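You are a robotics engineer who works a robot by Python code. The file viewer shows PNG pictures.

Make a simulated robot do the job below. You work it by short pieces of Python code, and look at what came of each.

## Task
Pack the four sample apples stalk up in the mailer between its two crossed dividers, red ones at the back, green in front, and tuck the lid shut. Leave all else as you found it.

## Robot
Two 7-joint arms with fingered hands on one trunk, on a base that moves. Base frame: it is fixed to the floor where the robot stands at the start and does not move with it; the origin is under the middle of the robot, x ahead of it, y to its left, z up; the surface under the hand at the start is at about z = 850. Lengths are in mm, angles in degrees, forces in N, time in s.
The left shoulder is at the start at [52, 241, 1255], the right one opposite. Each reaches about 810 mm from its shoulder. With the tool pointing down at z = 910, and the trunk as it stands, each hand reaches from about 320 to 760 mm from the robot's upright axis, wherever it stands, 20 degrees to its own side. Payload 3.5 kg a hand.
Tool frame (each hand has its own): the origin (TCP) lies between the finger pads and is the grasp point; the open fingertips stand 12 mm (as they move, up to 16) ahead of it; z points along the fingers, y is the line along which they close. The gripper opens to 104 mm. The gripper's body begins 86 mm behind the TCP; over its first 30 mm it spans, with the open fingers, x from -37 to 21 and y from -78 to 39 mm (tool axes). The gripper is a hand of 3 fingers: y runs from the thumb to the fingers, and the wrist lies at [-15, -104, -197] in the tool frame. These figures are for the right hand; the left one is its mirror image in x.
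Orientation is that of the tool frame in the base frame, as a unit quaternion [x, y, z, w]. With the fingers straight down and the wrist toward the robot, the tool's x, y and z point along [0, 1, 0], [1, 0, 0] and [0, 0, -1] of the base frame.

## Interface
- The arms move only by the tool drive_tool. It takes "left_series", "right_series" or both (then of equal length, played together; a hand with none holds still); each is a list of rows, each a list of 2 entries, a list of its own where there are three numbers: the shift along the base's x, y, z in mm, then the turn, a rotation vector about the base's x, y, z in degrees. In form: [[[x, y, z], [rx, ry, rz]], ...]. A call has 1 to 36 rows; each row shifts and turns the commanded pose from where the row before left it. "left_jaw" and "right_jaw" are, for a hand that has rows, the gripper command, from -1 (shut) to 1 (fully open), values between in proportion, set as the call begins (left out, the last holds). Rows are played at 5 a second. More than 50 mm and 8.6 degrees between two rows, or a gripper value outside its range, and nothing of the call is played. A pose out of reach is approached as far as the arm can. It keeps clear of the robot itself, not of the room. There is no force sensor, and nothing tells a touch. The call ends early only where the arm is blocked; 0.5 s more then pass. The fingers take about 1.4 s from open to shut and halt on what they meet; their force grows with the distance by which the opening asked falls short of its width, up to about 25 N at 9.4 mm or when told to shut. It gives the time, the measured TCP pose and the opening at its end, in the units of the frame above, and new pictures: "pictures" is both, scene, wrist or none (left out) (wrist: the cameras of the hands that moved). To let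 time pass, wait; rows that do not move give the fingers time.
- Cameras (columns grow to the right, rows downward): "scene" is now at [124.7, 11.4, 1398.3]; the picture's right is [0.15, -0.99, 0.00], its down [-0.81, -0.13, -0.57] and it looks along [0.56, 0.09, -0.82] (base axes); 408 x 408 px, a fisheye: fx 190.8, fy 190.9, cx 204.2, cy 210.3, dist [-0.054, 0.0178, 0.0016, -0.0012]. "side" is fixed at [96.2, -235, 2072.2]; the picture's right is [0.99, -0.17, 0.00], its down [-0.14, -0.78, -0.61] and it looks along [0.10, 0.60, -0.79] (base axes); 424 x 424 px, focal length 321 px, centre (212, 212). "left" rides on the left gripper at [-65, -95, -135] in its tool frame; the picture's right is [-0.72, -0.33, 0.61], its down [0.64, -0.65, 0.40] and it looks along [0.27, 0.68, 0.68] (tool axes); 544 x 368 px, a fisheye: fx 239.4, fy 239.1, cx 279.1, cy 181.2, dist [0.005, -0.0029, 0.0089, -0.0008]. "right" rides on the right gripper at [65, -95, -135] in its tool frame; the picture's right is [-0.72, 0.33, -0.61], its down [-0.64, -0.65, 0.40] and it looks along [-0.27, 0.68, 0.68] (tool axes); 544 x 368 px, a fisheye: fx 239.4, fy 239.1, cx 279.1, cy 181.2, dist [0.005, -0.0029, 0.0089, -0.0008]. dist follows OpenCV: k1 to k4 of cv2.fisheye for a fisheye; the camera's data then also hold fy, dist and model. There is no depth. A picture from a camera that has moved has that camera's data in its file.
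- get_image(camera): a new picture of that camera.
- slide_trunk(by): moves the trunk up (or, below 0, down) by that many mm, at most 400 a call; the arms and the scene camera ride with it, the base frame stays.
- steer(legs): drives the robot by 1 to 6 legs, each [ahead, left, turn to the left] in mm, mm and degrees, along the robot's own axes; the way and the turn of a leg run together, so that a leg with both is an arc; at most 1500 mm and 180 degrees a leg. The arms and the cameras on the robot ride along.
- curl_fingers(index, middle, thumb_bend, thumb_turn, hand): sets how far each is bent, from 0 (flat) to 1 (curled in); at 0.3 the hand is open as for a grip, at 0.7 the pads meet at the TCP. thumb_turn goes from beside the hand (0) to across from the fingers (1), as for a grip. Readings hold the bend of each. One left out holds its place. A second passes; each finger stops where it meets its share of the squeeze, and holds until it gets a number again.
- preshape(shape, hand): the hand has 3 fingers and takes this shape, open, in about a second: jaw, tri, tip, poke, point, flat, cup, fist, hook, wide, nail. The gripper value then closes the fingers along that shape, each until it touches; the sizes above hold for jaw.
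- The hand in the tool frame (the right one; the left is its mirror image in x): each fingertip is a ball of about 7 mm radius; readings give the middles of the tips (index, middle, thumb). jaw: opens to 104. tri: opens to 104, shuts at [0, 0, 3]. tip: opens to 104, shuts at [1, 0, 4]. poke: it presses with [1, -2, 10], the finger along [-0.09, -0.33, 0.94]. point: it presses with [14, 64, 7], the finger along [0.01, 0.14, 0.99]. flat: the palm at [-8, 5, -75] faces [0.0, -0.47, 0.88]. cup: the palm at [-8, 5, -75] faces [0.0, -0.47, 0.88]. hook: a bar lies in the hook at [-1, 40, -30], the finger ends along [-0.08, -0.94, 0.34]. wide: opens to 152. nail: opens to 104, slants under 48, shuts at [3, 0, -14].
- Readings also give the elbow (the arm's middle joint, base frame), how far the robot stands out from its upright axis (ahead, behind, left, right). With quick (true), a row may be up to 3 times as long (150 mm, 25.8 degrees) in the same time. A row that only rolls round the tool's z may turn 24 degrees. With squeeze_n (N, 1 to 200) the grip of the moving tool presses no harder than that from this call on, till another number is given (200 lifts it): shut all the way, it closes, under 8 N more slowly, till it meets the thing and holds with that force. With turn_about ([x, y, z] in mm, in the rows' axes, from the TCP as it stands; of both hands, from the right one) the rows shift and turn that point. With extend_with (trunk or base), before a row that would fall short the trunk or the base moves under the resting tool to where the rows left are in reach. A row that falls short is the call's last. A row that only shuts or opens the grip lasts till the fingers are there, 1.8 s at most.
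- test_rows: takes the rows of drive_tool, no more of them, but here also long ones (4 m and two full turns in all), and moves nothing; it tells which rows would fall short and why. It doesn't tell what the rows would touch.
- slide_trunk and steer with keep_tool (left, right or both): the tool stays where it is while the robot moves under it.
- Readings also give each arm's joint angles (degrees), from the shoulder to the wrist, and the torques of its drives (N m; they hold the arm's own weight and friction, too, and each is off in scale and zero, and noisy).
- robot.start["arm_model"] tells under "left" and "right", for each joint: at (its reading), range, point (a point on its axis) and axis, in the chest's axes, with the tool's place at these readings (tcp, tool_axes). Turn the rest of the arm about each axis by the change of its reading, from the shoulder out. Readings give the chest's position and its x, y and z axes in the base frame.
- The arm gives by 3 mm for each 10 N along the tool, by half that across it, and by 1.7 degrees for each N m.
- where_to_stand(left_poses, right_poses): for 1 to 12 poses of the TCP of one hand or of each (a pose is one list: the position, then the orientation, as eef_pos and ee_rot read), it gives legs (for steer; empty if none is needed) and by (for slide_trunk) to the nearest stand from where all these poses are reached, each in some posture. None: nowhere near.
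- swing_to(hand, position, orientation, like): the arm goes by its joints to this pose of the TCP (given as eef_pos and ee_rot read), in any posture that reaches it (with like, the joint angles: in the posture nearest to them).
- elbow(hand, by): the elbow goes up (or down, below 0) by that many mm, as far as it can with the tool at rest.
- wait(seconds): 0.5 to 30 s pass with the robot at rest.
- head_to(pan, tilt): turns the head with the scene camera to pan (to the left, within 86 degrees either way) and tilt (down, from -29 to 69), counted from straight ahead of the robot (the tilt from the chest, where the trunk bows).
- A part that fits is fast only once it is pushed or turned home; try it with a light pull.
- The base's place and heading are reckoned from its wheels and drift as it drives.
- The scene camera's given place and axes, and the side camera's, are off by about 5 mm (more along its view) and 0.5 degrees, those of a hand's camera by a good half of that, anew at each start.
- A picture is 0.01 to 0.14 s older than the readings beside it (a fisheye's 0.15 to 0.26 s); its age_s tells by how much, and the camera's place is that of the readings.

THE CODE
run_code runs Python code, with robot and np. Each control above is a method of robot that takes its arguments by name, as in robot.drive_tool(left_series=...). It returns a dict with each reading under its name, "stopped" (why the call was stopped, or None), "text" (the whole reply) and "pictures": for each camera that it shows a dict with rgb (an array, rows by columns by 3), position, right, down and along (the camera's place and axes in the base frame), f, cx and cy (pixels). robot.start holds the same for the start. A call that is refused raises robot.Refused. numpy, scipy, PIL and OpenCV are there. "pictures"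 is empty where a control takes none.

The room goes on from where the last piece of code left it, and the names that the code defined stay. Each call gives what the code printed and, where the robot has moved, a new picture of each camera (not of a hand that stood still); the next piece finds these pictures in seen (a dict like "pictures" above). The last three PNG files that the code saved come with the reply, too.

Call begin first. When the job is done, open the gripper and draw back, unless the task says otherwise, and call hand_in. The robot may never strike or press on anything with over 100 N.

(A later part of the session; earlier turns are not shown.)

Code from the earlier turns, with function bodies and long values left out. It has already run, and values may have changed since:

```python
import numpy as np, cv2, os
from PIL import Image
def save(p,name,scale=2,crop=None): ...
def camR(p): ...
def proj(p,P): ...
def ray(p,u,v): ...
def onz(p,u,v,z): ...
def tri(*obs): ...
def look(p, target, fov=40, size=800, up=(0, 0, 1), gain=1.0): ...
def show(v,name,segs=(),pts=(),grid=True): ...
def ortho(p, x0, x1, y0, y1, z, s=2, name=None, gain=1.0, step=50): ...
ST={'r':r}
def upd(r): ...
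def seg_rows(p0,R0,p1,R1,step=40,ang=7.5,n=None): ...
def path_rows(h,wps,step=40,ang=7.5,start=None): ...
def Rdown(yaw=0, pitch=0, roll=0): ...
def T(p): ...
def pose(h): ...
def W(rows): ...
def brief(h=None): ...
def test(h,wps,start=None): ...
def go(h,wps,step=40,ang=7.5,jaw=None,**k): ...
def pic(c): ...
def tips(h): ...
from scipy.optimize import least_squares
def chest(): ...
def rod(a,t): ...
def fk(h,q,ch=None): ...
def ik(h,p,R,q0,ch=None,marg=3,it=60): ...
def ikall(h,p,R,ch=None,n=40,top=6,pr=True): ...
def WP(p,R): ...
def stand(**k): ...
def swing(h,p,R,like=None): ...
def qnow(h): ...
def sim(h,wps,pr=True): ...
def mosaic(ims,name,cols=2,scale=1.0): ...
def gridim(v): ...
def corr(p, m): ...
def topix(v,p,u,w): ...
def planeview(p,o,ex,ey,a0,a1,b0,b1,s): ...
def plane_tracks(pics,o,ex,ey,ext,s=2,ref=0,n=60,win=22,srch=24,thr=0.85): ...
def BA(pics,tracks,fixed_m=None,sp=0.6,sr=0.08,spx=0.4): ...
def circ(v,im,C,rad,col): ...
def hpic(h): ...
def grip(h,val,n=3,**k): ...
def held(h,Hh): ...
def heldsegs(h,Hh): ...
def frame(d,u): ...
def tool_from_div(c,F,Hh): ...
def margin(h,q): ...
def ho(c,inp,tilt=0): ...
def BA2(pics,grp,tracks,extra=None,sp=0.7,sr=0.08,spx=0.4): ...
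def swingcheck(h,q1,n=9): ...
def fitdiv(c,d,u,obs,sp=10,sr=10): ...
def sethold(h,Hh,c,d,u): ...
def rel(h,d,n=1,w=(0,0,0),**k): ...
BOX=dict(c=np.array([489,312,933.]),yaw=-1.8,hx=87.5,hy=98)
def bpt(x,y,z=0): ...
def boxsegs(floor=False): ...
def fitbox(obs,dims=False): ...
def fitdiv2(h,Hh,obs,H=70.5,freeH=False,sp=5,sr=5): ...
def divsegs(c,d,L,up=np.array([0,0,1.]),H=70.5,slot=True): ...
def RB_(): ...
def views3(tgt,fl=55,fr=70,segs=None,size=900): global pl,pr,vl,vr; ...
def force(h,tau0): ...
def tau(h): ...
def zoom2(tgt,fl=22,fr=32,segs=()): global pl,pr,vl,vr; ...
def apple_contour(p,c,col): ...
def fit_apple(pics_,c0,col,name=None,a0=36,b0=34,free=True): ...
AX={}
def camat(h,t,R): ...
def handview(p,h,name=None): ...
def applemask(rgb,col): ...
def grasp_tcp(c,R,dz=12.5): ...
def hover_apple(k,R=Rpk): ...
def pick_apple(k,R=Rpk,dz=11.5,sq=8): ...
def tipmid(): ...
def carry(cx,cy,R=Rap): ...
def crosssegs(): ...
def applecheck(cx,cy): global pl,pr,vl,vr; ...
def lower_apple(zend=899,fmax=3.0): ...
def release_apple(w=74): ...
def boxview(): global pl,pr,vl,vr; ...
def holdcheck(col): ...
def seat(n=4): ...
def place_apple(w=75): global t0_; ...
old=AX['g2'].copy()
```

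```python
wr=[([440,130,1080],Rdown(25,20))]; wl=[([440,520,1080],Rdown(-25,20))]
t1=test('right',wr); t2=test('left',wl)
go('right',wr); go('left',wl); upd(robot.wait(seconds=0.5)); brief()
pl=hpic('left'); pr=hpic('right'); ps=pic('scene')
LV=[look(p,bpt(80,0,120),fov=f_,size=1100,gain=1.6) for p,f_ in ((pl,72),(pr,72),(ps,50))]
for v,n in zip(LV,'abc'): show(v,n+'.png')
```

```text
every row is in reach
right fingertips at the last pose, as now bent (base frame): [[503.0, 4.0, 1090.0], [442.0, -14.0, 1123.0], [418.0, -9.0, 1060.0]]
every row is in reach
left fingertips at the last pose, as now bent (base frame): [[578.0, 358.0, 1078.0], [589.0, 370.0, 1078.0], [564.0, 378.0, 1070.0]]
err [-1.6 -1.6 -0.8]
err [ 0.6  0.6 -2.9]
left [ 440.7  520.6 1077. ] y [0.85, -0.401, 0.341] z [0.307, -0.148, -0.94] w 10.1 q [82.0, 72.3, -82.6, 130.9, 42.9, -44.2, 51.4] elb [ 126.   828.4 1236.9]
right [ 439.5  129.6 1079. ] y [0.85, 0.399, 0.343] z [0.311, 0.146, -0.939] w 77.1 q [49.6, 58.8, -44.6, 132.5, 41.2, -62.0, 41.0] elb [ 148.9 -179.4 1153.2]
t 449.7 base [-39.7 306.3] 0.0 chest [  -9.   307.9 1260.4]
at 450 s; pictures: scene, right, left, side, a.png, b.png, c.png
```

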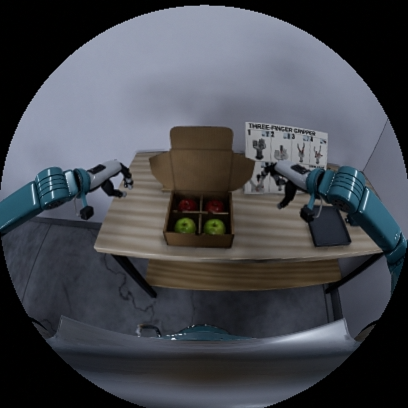

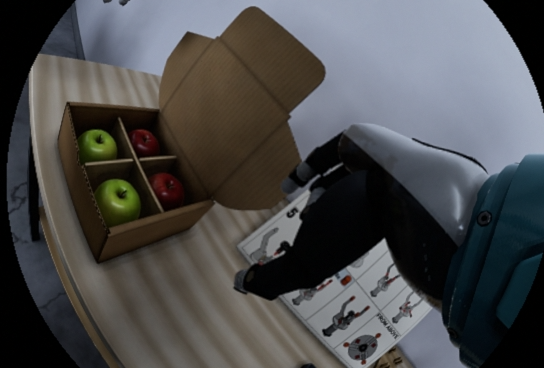

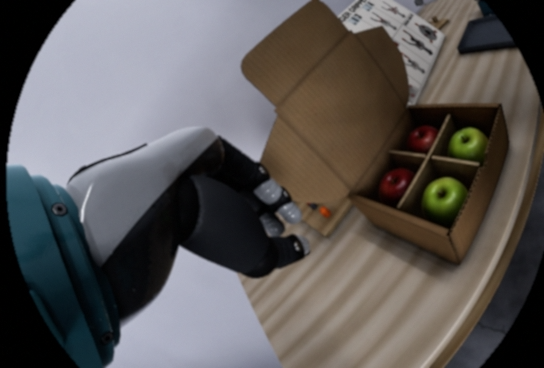

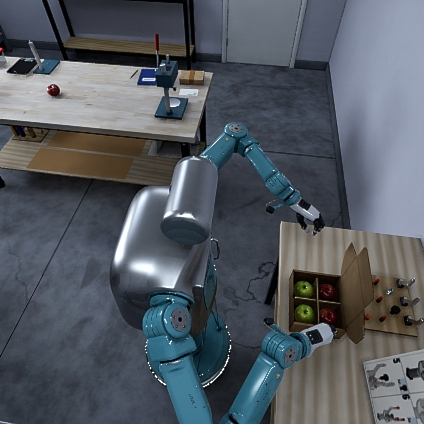

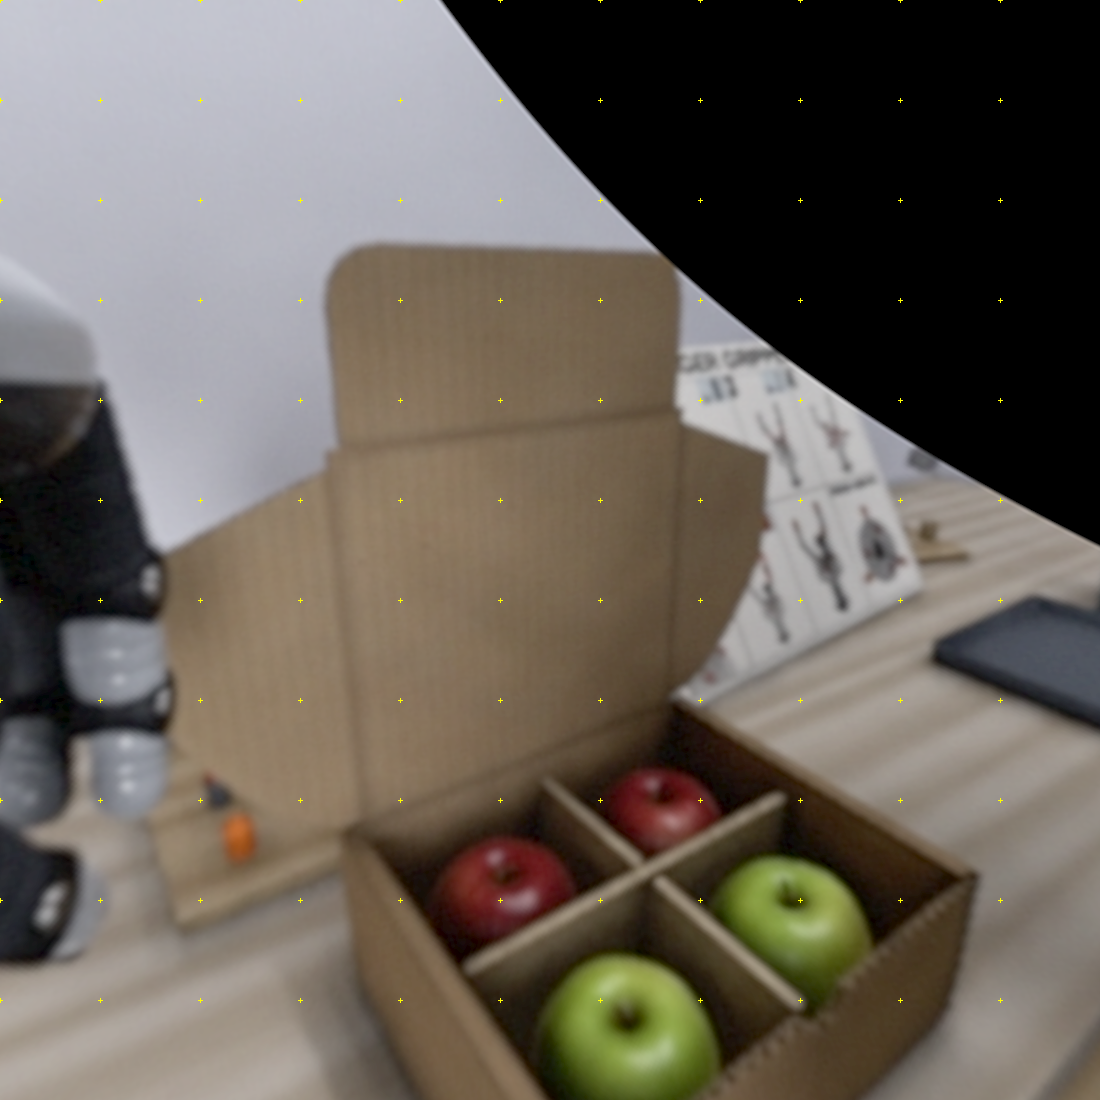

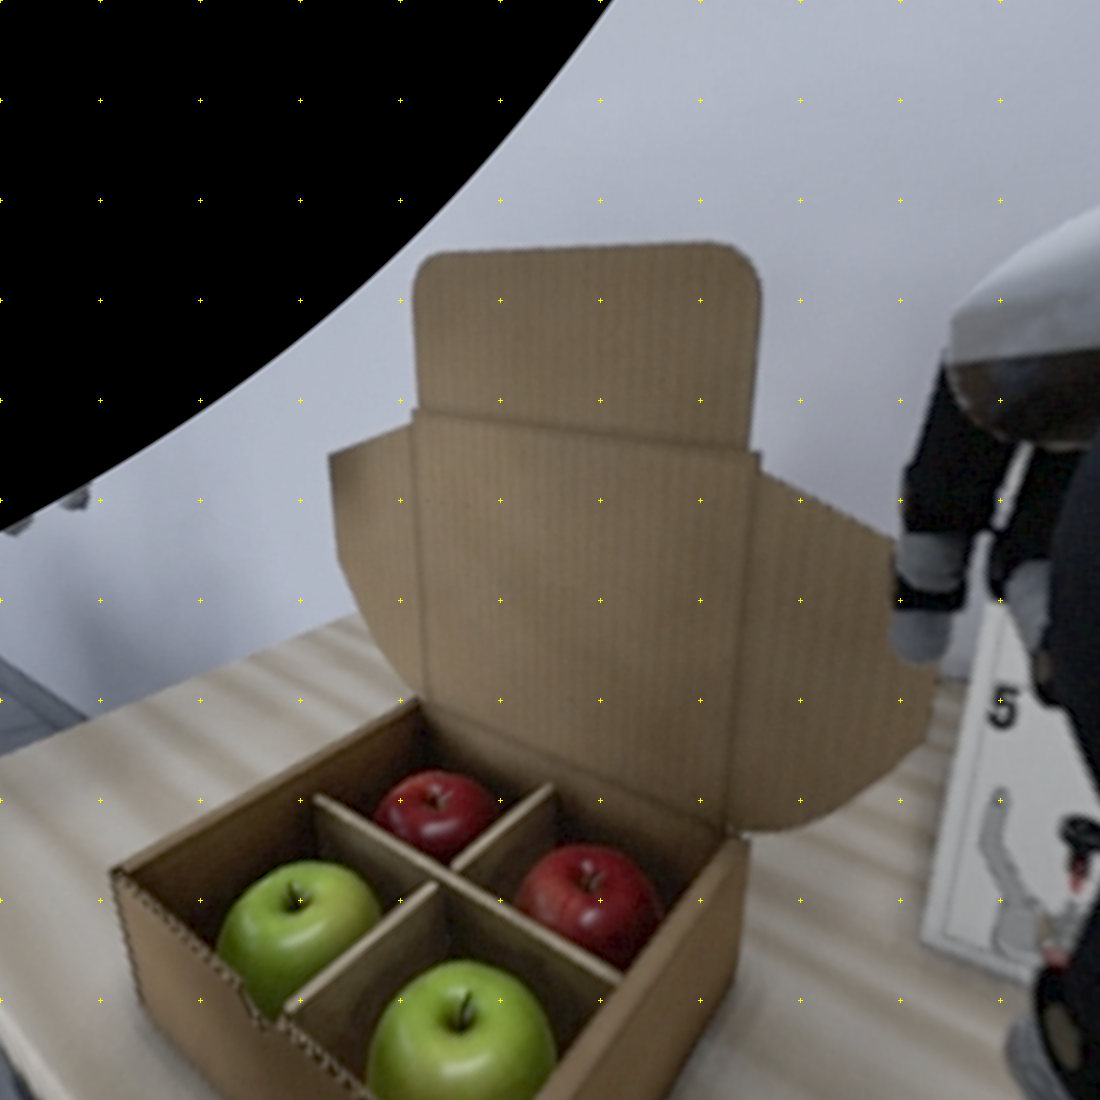

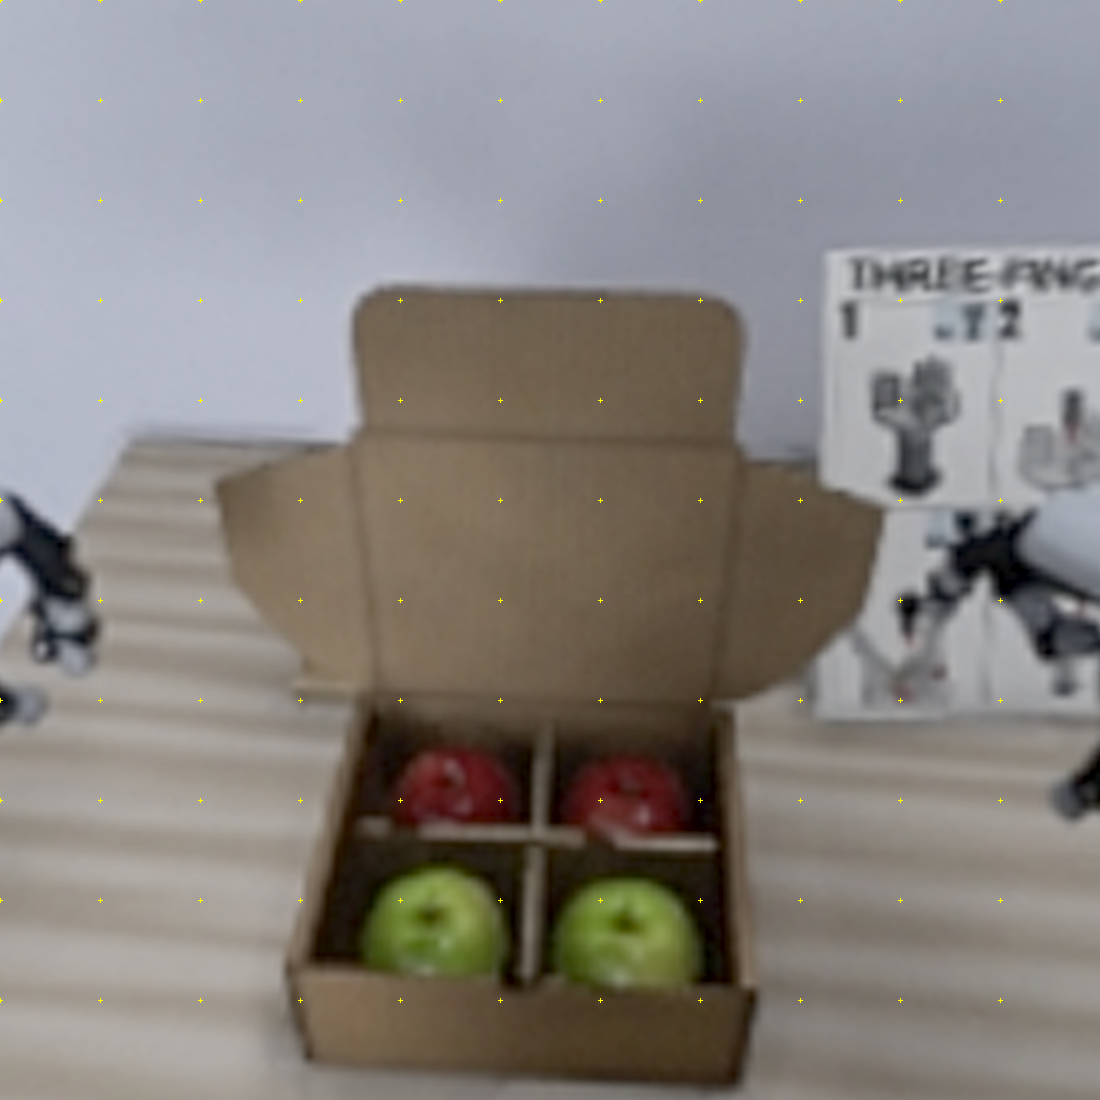

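```python
def B(P): return RB_().T@(np.asarray(P)-BOX['c'])
o2={'TL':((328,452),(412,409),(351,431)),'TR':((683,408),(761,453),(742,442)),'cL':((339,448),(419,409),None),'cR':((675,410),(749,452),None),'tL':((322,242),(411,254),(349,284)),'tR':((683,254),(766,239),(750,293)),
'hL':((361,822),(428,700),None),'hR':((668,703),(727,829),None),'X':((648,868),(445,873),(538,836)),'FR':((978,877),None,None),'Af':((546,781),(550,787),(546,728))}
Q={}
for k,o_ in o2.items():
    if o_[0] and o_[1]:
        X,e=tri((LV[0],*o_[0]),(LV[1],*o_[1])); Q[k]=X; print(k,B(X),e)
ob=[(Q[k],topix(LV[2],ps,*o2[k][2])) for k in Q if o2[k][2]]+[(bpt(-90,106.5,0),topix(LV[2],ps,287,963)),(bpt(-90,-106.5,0),topix(LV[2],ps,757,992)),(bpt(-90,106.5,-81),topix(LV[2],ps,308,1060)),(bpt(-90,-106.5,-81),topix(LV[2],ps,741,1084))]
f=lambda m: np.r_[m[:3]/5,m[3:]/0.5,np.concatenate([(proj(corr(ps,m),X)-uv)/0.4 for X,uv in ob])]
s=least_squares(f,np.zeros(6)); MS=s.x; print(np.round(MS,2).tolist(),np.abs(s.fun).max())
psc=corr(ps,MS)
def sc(u,v): return (psc,*topix(LV[2],ps,u,v))
for k,o_ in {'Lc':[(LV[1],329,456),sc(216,485)],'Lc2':[(LV[1],338,557),sc(235,583)],'Rc':[(LV[0],768,455),sc(884,510)],'Rc2':[(LV[0],761,555),(LV[1],925,742),sc(862,607)],'Lroot':[(LV[0],328,469),(LV[1],412,425)],'Rroot':[(LV[0],683,423),(LV[1],760,470)]}.items():
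    X,e=tri(*o_); Q[k]=X; print(k,B(X),e)
ims=[]
for side,k in ((1,'Lc'),(-1,'Rc')):
    o_=bpt(88,side*96,0); ez=np.array([0,0,1.]); ex_=Q[k]-bpt(89,side*96,B(Q[k])[2]); ex_/=np.linalg.norm(ex_)
    for p in (pl,pr):
        im,_=planeview(p,o_,ex_,-ez,-20,100,-190,10,3); im=(255*(im/255.)**0.6).astype(np.uint8)
        for a in range(-20,100,20):
            for b in range(0,190,20): cv2.drawMarker(im,((a+20)*3,(190-b)*3),(255,255,0) if a or b else (255,0,0),cv2.MARKER_CROSS,5,1)
        ims.append(im)
mosaic(ims,'a.png',cols=4)
```

```text
TL [ 90.2  97.9 176.3] [0.6, 0.6]
TR [ 91.4 -93.1 176.5] [0.8, 0.8]
cL [ 90.7  93.2 176.9] [0.8, 0.8]
cR [ 92.1 -88.  175.9] [0.6, 0.6]
tL [ 90.4  92.6 252.3] [0.5, 0.5]
tR [ 91.9 -87.5 252.6] [0.0, 0.0]
hL [90.7 99.   1.8] [1.0, 1.0]
hR [ 90.5 -93.8   0.6] [0.3, 0.3]
X [ 2.  -0.  -9.8] [0.9, 0.9]
Af [ 81.8   0.7 -11.6] [1.3, 1.3]
[0.48, 4.86, -2.3, 0.06, 0.17, -0.51] 1.41253538305385
Lc [ 88.5 169.8 141.4] [0.5, 0.5]
Lc2 [ 88.  169.7  78.1] [0.3, 0.3]
Rc [  91.6 -166.1  142.2] [1.2, 1.2]
Rc2 [  90.4 -166.6   78.4] [2.1, 2.7, 1.0]
Lroot [ 90.2  98.4 168.7] [1.5, 1.5]
Rroot [ 91.2 -93.4 169.2] [0.2, 0.2]
at 450 s; pictures: a.png
```

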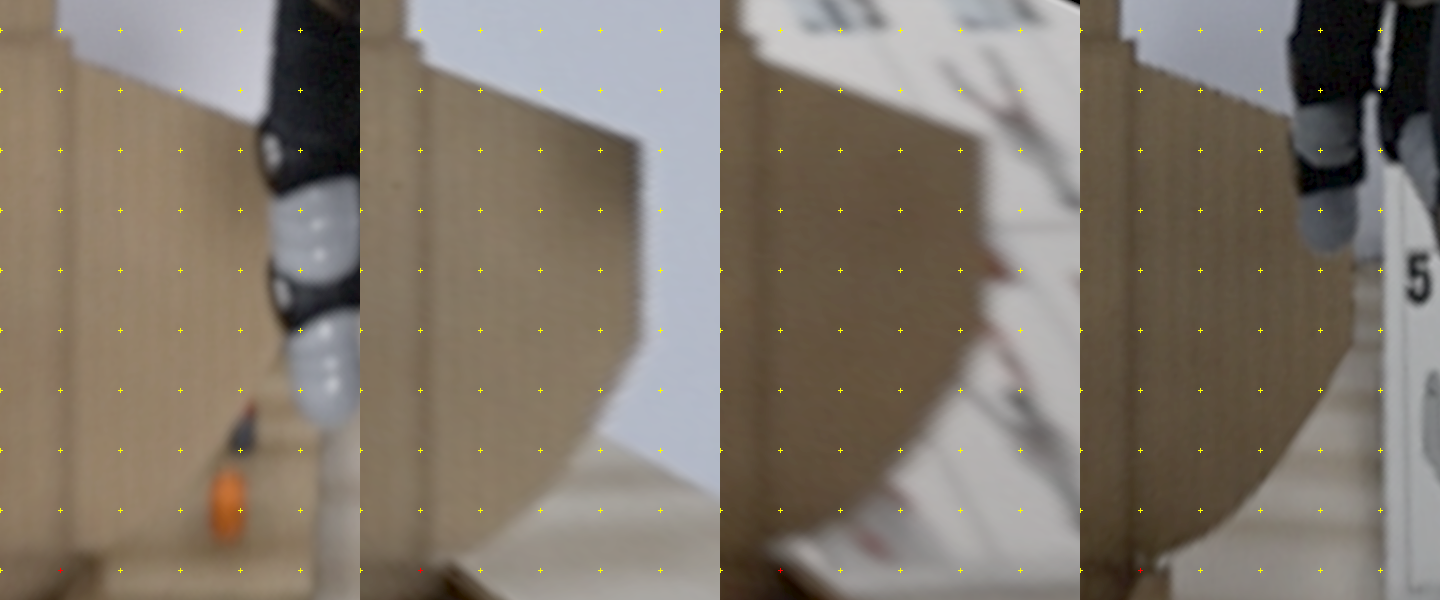

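```python
upd(robot.preshape(shape='poke',hand='right')); upd(robot.preshape(shape='poke',hand='left'))
print(ST['r']['right_fingertips'],ST['r']['right_bend'],ST['r']['left_fingertips'],ST['r']['left_gripper_width'])
ps=corr(pic('scene'),MS); pl=hpic('left'); pr=hpic('right')
mosaic([handview(ps,'right'),handview(ps,'left')],'a.png')
HINGE=np.array([90.0,2.0,1.0])
def lidpt(th,s,y,w=0):
    # lid tilted forward by th from upright; s along the lid, y across, w out of its inner face
    t=np.radians(th); return bpt(*(HINGE+s*np.array([-np.sin(t),0,np.cos(t)])+w*np.array([-np.cos(t),0,-np.sin(t)])+[0,y,0]))
def earpt(th,side,a,w,s,n=0):
    a=np.radians(a); return lidpt(th,s,side*(95.5+w*np.cos(a)+n*np.sin(a)),w*np.sin(a)-n*np.cos(a))
def tuckpt(th,b,l,y,n=0):
    b=np.radians(b); return lidpt(th,176+l*np.cos(b)+n*np.sin(b),y,l*np.sin(b)-n*np.cos(b))
EAR=[(0,3),(20,10),(40,25),(58,52),(72,77),(72,141),(0,168)]
def lidsegs(th,aL,aR,b):
    s=[]; C=[lidpt(th,0,95.5),lidpt(th,176,95.5),lidpt(th,176,-95.5),lidpt(th,0,-95.5)]; s+=list(zip(C,C[1:]))
    for side,a in ((1,aL),(-1,aR)):
        C=[earpt(th,side,a,*e) for e in EAR]; s+=list(zip(C,C[1:]))
    C=[tuckpt(th,b,l,y) for l,y in ((0,90),(58,90),(71,85),(76,72),(76,-72),(71,-85),(58,-90),(0,-90))]; s+=list(zip(C,C[1:]))
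    return s
def lidview(st=None,fov=(80,80,52),tg=(50,0,110),size=640):
    global pl,pr,ps,LV
    ps=corr(pic('scene'),MS); pl=hpic('left'); pr=hpic('right'); pside=pic('side'); ims=[]; LV=[]
    for p,f_ in ((pl,fov[0]),(pr,fov[1]),(ps,fov[2]),(pside,22)):
        v=look(p,bpt(*tg),fov=f_,size=size,gain=1.6,up=(0,0,1)); LV.append(v)
        show(v,'tmp.png',segs=(lidsegs(*st) if st is not None and p is not pside else [])); ims.append(np.array(Image.open('tmp.png'))); os.remove('tmp.png')
    mosaic(ims,'L.png')
lidview((0,0,0,0))
```

```text
[[2.0, -0.3, 2.9], [-9.1, -3.8, -46.5], [6.1, -3.6, -41.3]] [0.71, 0.93, 1.0, 1.0] [[-1.9, 5.7, 4.6], [9.2, -3.7, -45.3], [-11.3, -0.3, -37.7]] 0.0
at 453 s; pictures: scene, right, left, side, a.png, L.png
```

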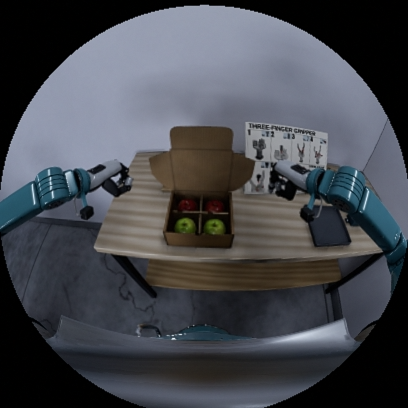

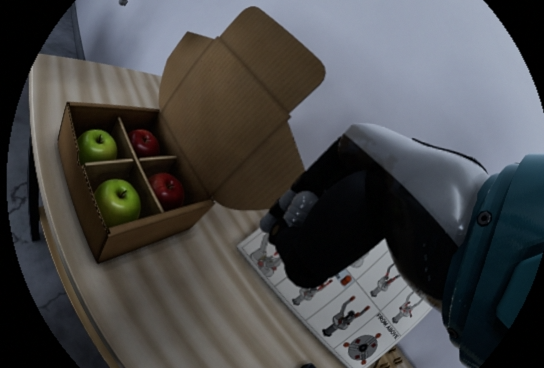

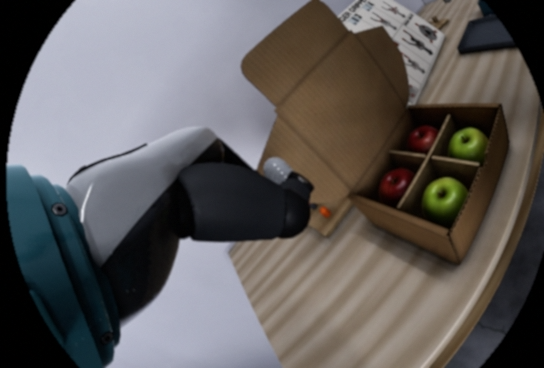

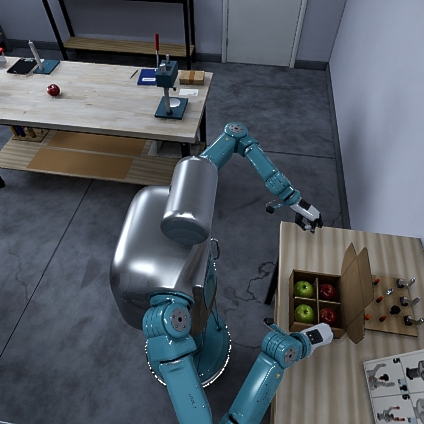

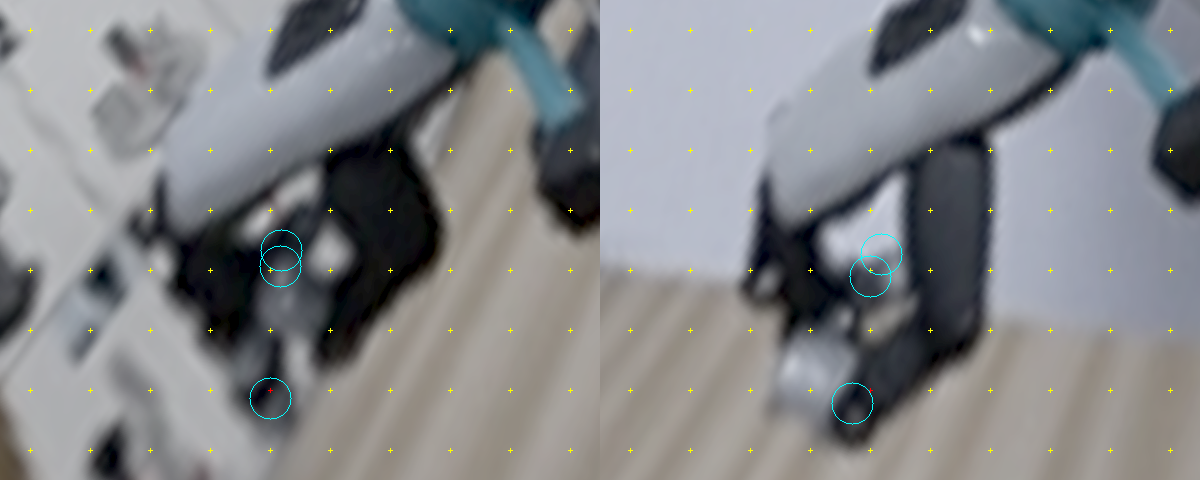

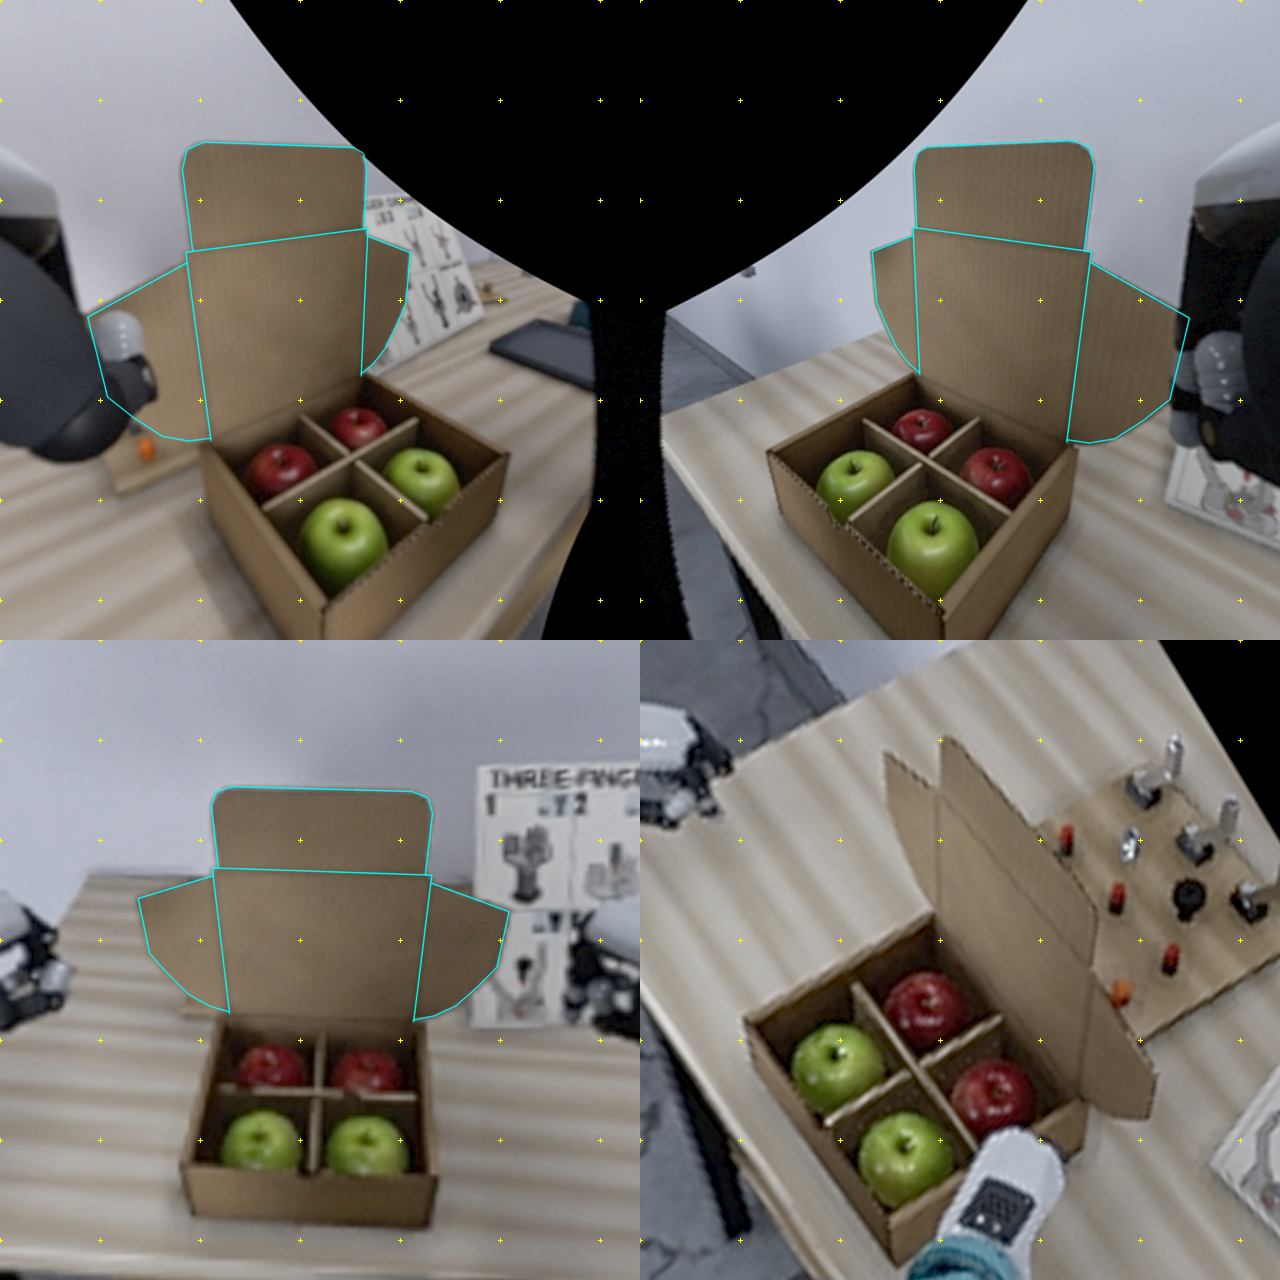

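```python
upd(robot.preshape(shape='jaw',hand='right')); upd(robot.preshape(shape='jaw',hand='left')); grip('left',-0.95,squeeze_n=200); grip('right',1,squeeze_n=200); upd(robot.wait(seconds=0.5))
print(ST['r']['right_fingertips'],ST['r']['left_fingertips'])
def tcp_for(h,P,R,i=0): return np.asarray(P)-R.apply(np.array(ST['r'][h+'_fingertips'][i],float))
Rbr=Rdown(-30,55); nlid=RB_()@np.array([1,0,0.])
tb=np.array(ST['r']['left_fingertips'],float); ib=int(np.argmax(Rbr.apply(tb)@nlid)); print(ib)
br=tcp_for('left',lidpt(0,150,40,8),Rbr,ib)
wl=[(br-60*nlid+[0,40,0],Rbr),(br-12*nlid,Rbr,15),(br,Rbr,4)]
Rp=Rdown(-2,8)
def earpush(side,a,h,R,th=0,w=48,s=135,n=9): return tcp_for(h,earpt(th,side,a,w,s,n),R)
e0=earpush(-1,0,'right',Rp,n=18)
wr=[([470,130,1140],Rp),(e0+[0,-10,60],Rp),(e0,Rp,10)]
arc=[(earpush(-1,a,'right',Rp),Rp) for a in range(0,131,10)]
sim('left',wl); t1=test('left',wl); sim('right',wr+arc[::4]); t2=test('right',wr+arc)
if 'every row' in t1['text'] and 'every row' in t2['text']:
    go('left',wl,step=30); go('right',wr,step=30); upd(robot.wait(seconds=0.5)); brief(); print([B(t) for t in tips('right')],[B(t) for t in tips('left')]); lidview((0,0,0,0))
```

```text
[[5.8, 56.8, 4.7], [-10.8, 59.1, 3.9], [0.0, -60.0, 2.5]] [[-6.1, 7.9, 3.8], [11.0, 9.5, 3.8], [0.7, -10.8, 2.4]]
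1
  q [49, 49, -68, 120, -32, -34, 90] e 0.0 elb [ 170.   759.8 1111.4] wrist [ 312.6  519.1 1105.7]
  q [55, 38, -70, 108, -29, -33, 87] e 0.1 elb [ 211.8  714.2 1104.4] wrist [ 360.5  477.1 1105.7]
  q [56, 37, -69, 105, -29, -31, 87] e 0.0 elb [ 216.7  709.1 1105.5] wrist [ 372.6  476.7 1105.7]
every row is in reach
left fingertips at the last pose, as now bent (base frame): [[636.0, 167.0, 1083.0], [649.0, 178.0, 1084.0], [633.0, 179.0, 1069.0]]
  q [71, 38, -48, 121, 41, -104, 58] e 0.0 elb [ 248.3 -101.8 1175.1] wrist [ 338.8  119.4 1320.9]
  q [74, 30, -53, 105, 36, -96, 54] e 0.1 elb [ 272.   -62.7 1175.6] wrist [ 399.8  149.3 1306.3]
  q [67, 30, -56, 105, 30, -91, 57] e 0.1 elb [ 261.   -61.9 1145.7] wrist [ 399.9  159.3 1246.4]
  q [67, 31, -56, 107, 30, -92, 58] e 0.0 elb [ 258.7  -64.8 1144.1] wrist [ 390.9  159.7 1246.4]
  q [65, 32, -57, 115, 29, -97, 62] e 0.0 elb [ 253.3  -69.5 1138.4] wrist [ 358.2  166.5 1246.4]
  q [65, 28, -58, 118, 27, -102, 65] e 0.0 elb [ 260.4  -51.8 1134. ] wrist [ 337.5  192.7 1246.4]
  q [67, 22, -61, 114, 25, -103, 67] e 0.0 elb [ 272.8  -21.8 1134.2] wrist [ 338.5  226.1 1246.4]
every row is in reach
right fingertips at the last pose, as now bent (base frame): [[580.0, 85.0, 1069.0], [577.0, 68.0, 1069.0], [469.0, 117.0, 1054.0]]
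err [2.3 0.7 0.1]
left [ 557.9  353.6 1078.7] y [0.495, -0.285, 0.821] z [0.714, -0.405, -0.571] w 2.0 q [55.9, 36.9, -69.2, 104.8, -30.0, -31.5, 87.8] elb [ 217.9  708.4 1105.1]
right [ 533.3  170.6 1065.5] y [0.989, -0.034, 0.141] z [0.141, -0.01, -0.99] w 101.2 q [66.9, 29.4, -56.0, 104.8, 29.3, -91.0, 56.7] elb [ 260.1  -59.1 1147.3]
t 467.1 base [-39.7 306.3] 0.0 chest [  -9.2  308.  1261. ]
[array([ 111.5, -141.1,  137.7]), array([ 112.4, -157.2,  137.3]), array([  -5.8, -147.2,  121.8])] [array([ 74.3,  28.1, 150.3]), array([ 82.1,  43.1, 149.9]), array([ 66.9,  39.6, 135.7])]
at 467 s; pictures: scene, right, left, side, L.png
```

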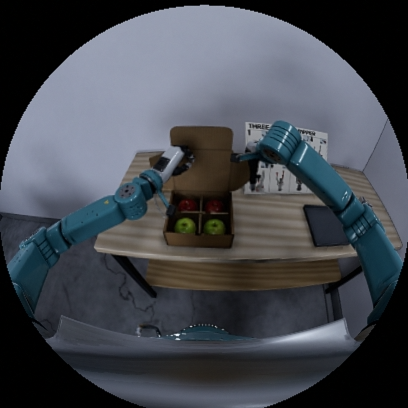

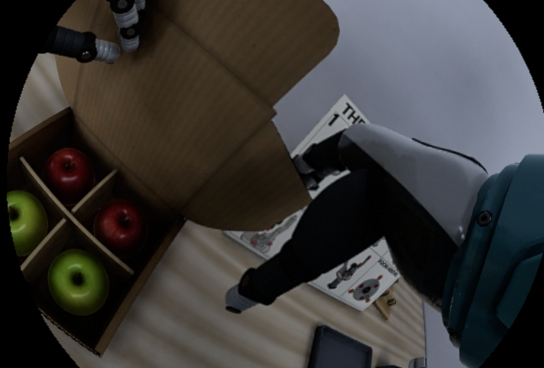

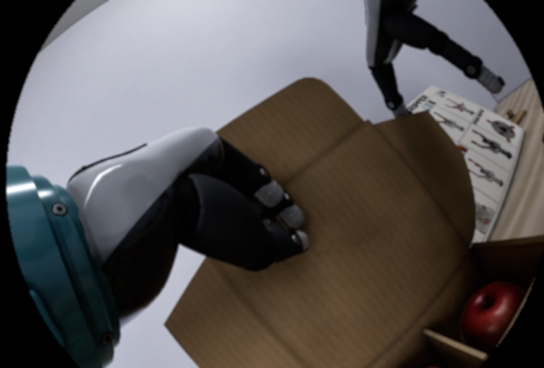

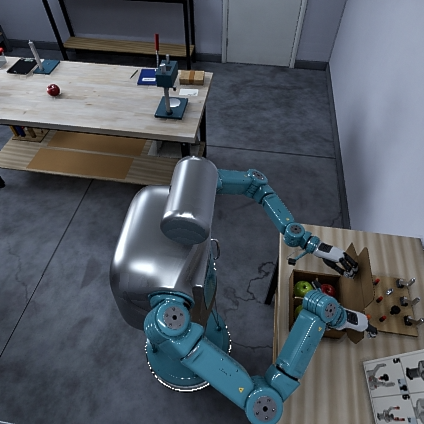

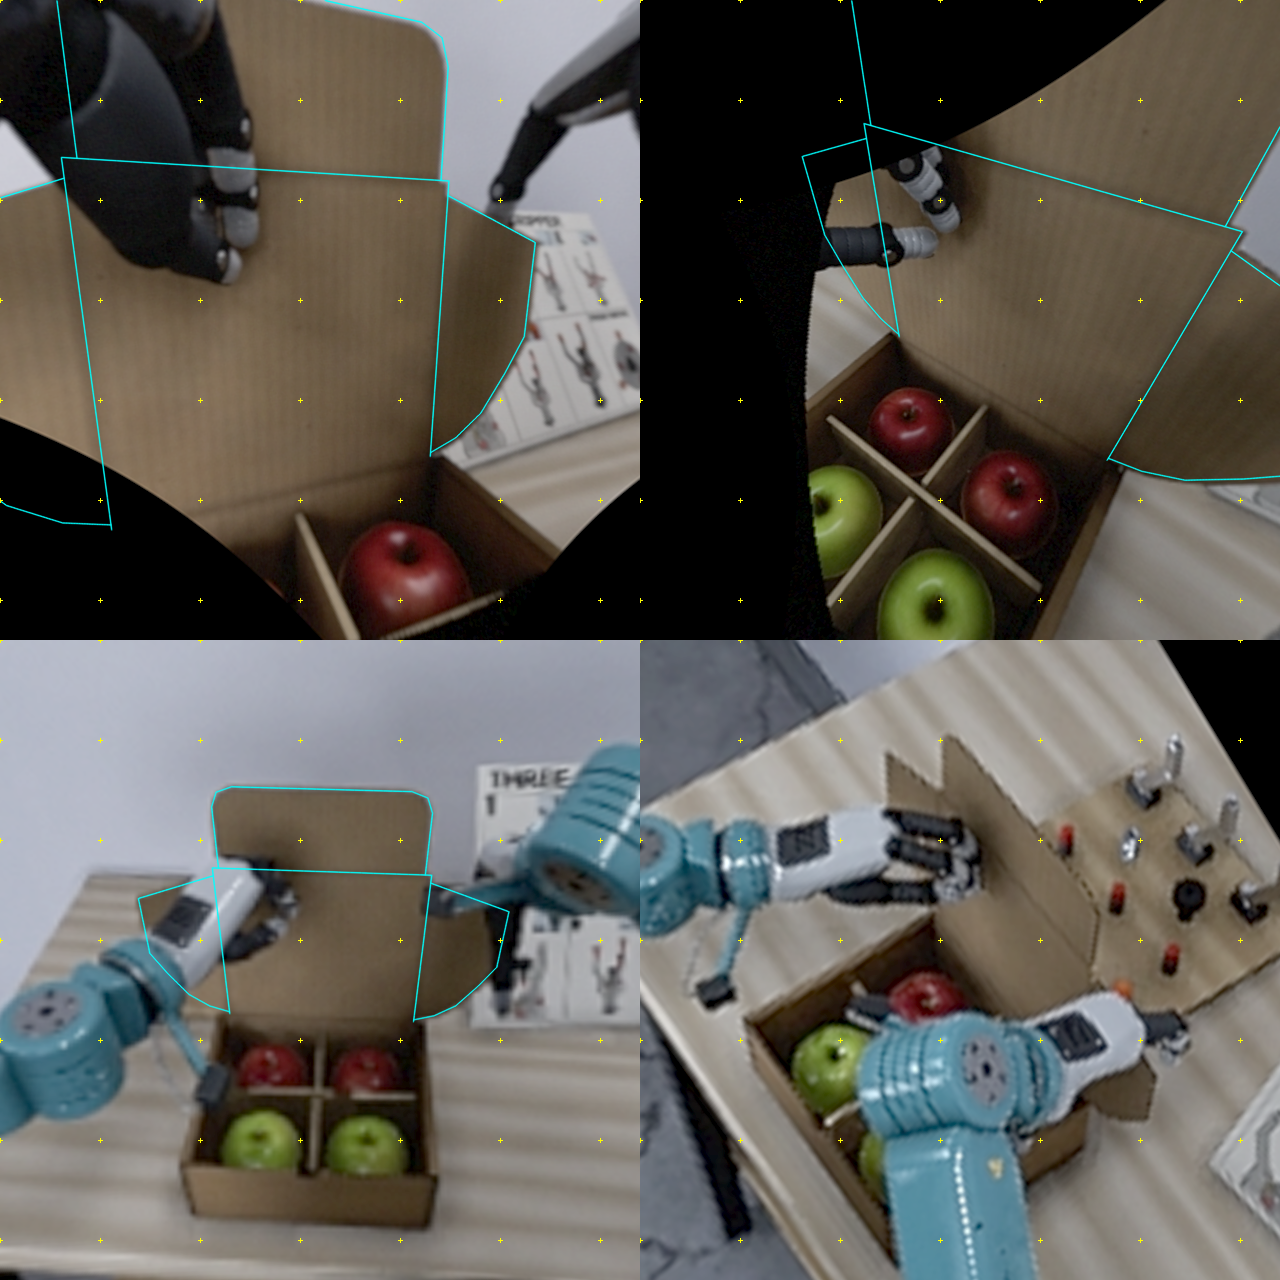

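```python
def sweep(h,side,R,a0,a1,da=10,step=6,**k):
    n=max(1,int(np.ceil(abs(a1-a0)/da))); return go(h,[(earpush(side,a,h,R,**k),R) for a in np.linspace(a0,a1,n+1)[1:]],step=step)
tr0=tau('right'); tl0=tau('left')
for a0,a1 in ((-10,10),(10,30),(30,50),(50,70)):
    sweep('right',-1,Rp,a0,a1); upd(robot.wait(seconds=0.5)); print(a1,force('right',tr0),force('left',tl0))
lidview((0,0,70,0)); os.rename('L.png','L1.png')
sweep('right',-1,Rp,70,0); upd(robot.wait(seconds=1)); lidview((0,0,40,0))
```

```text
10 [ 4.4 -0.1  2.2] [-1.7 -0.4 -0. ]
30 [ 1.4 -2.2  1. ] [-1.7  0.8  0.1]
err [ 0.1  1.8 -1. ]
50 [ 1.  -3.   3.5] [-1.1 -1.   0.1]
70 [ 1.8 -2.7  1.5] [-0.9  0.4  0.7]
at 479 s; pictures: scene, side, L1.png, L.png
```

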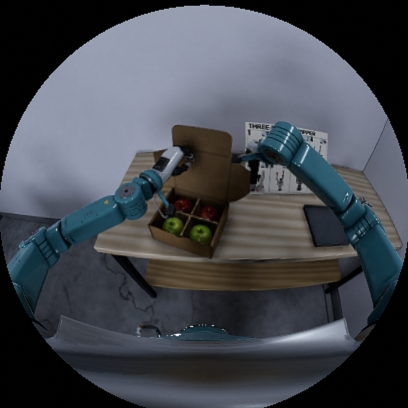

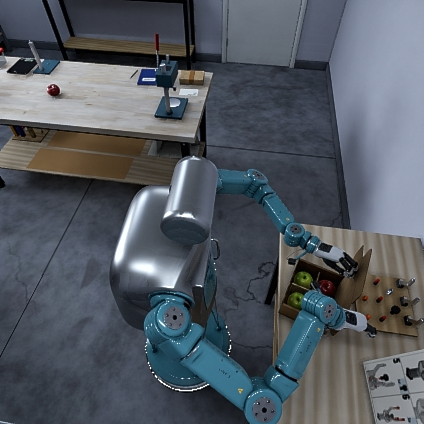

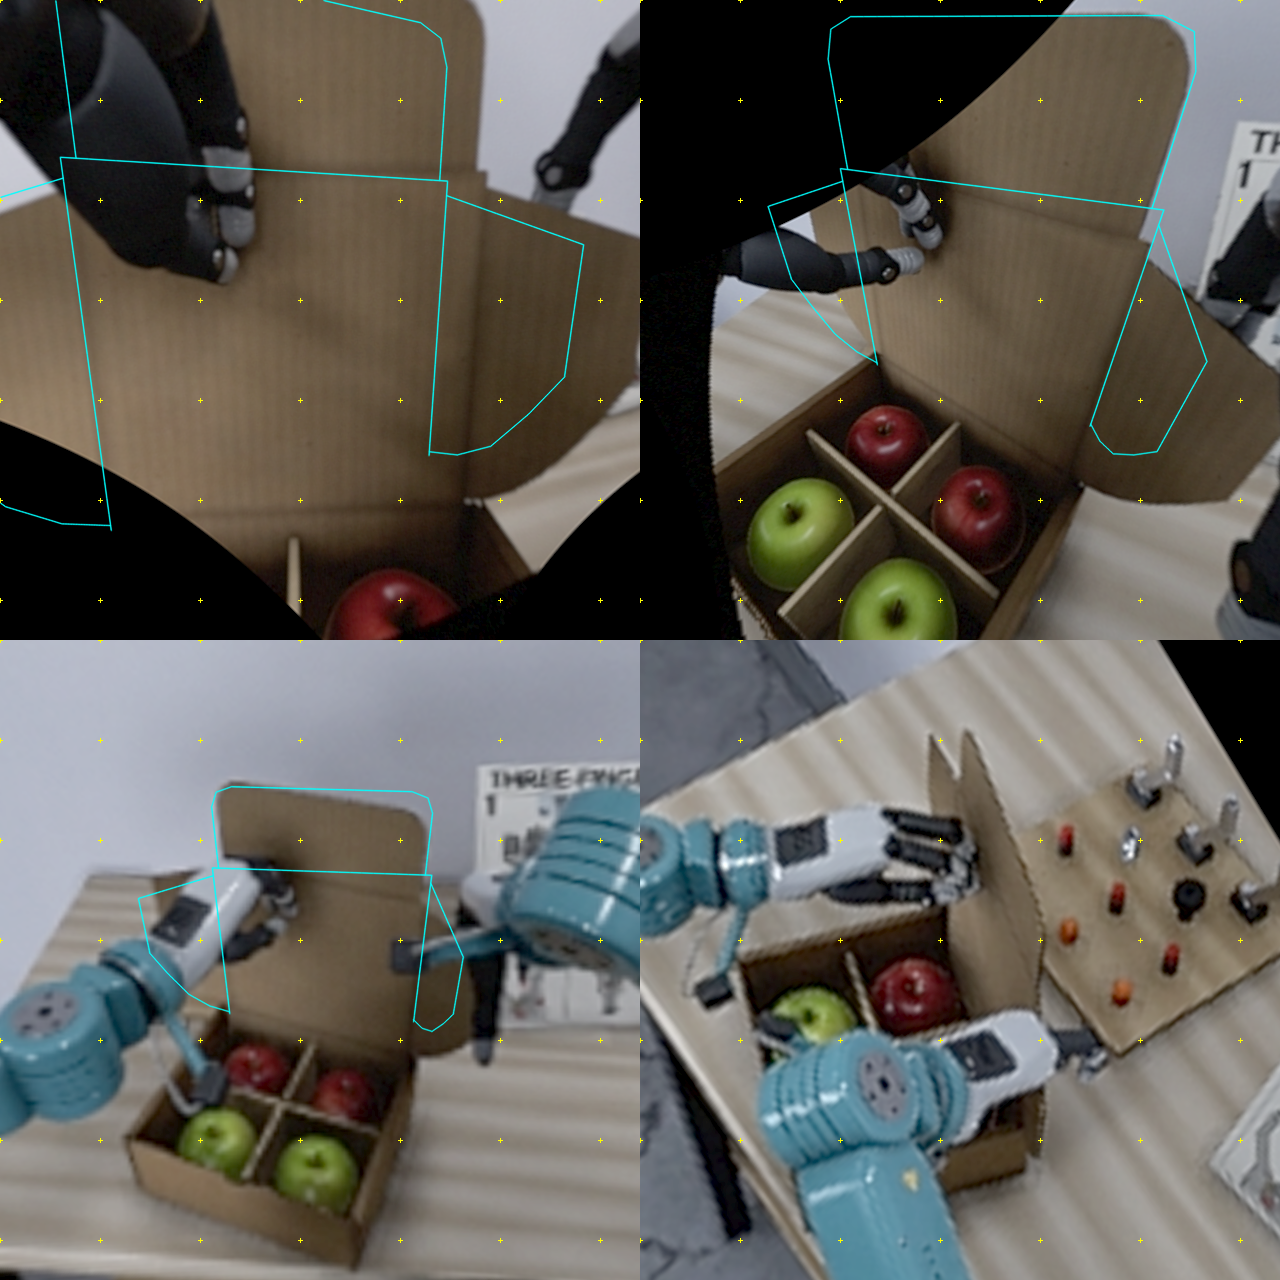

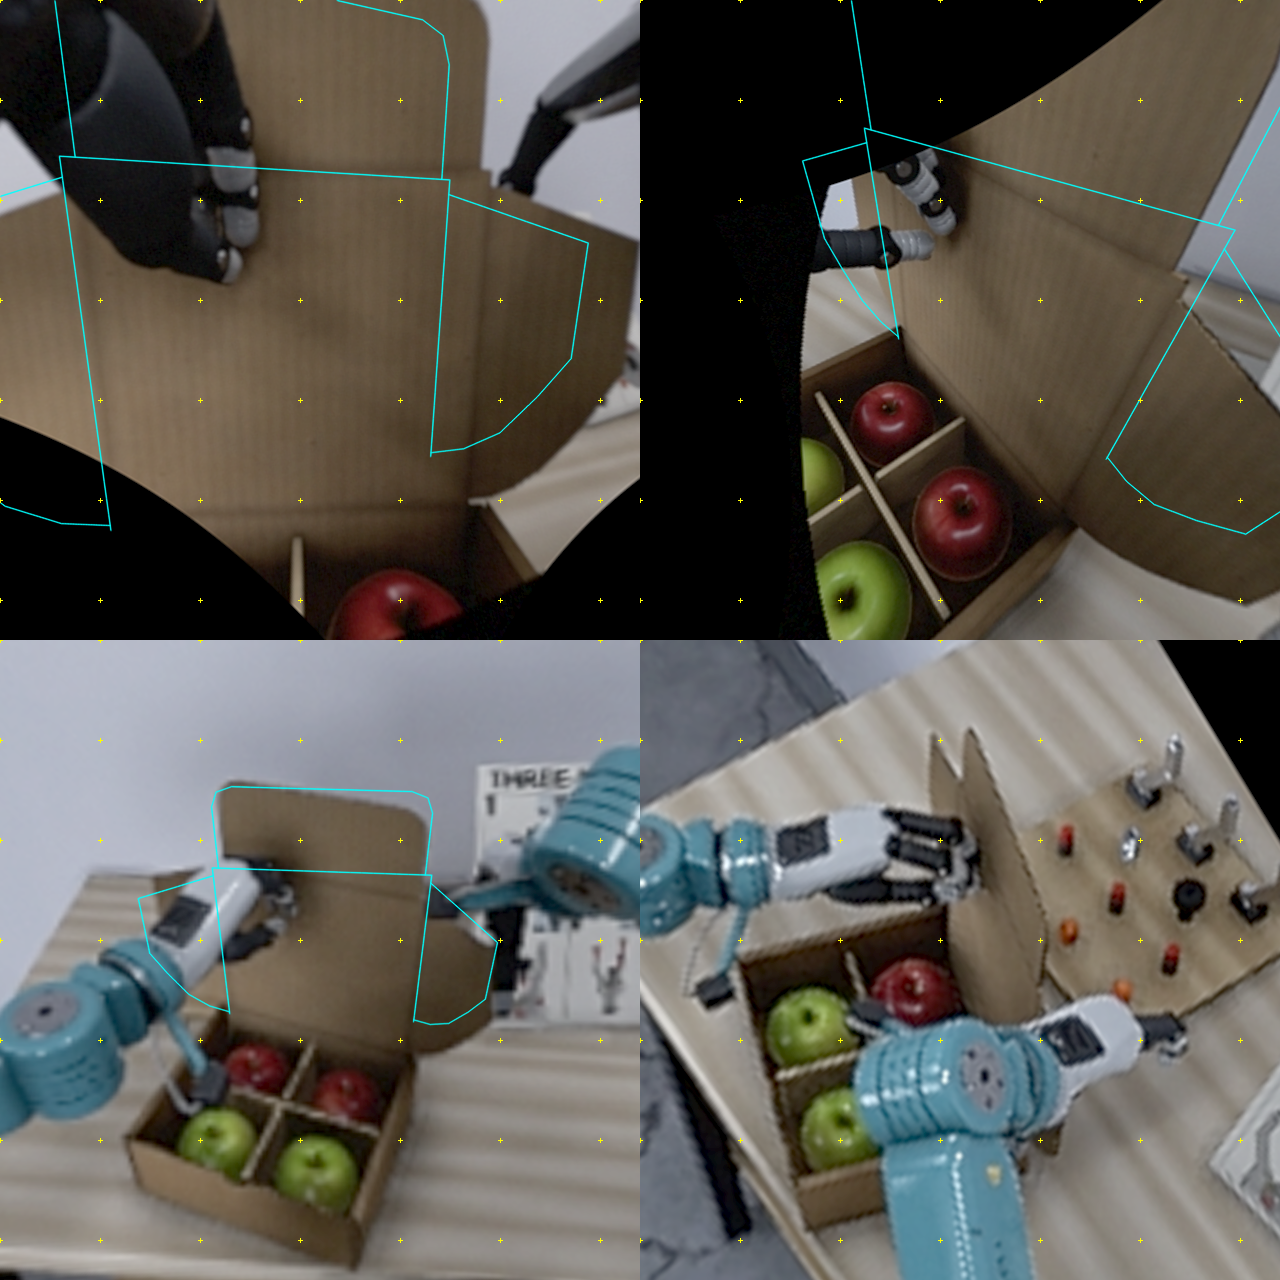

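```python
rel('left',[-50,30,0],4); rel('right',[0,-20,80],4)
VR=([440,110,1090],Rdown(25,20)); VL=([440,540,1090],Rdown(-25,20))
go('right',[([470,110,1150],Rdown(10,10)),VR]); go('left',[VL]); upd(robot.wait(seconds=0.5))
lidview(None,tg=(20,0,80))
ortho(ps,330,630,160,500,933,s=3,gain=1.4,name='a.png',step=20)
```

```text
err [-1.9  2.1 -0.7]
err [ 1.9 -1.8  3.3]
at 485 s; pictures: scene, right, left, side, L.png, a.png
```

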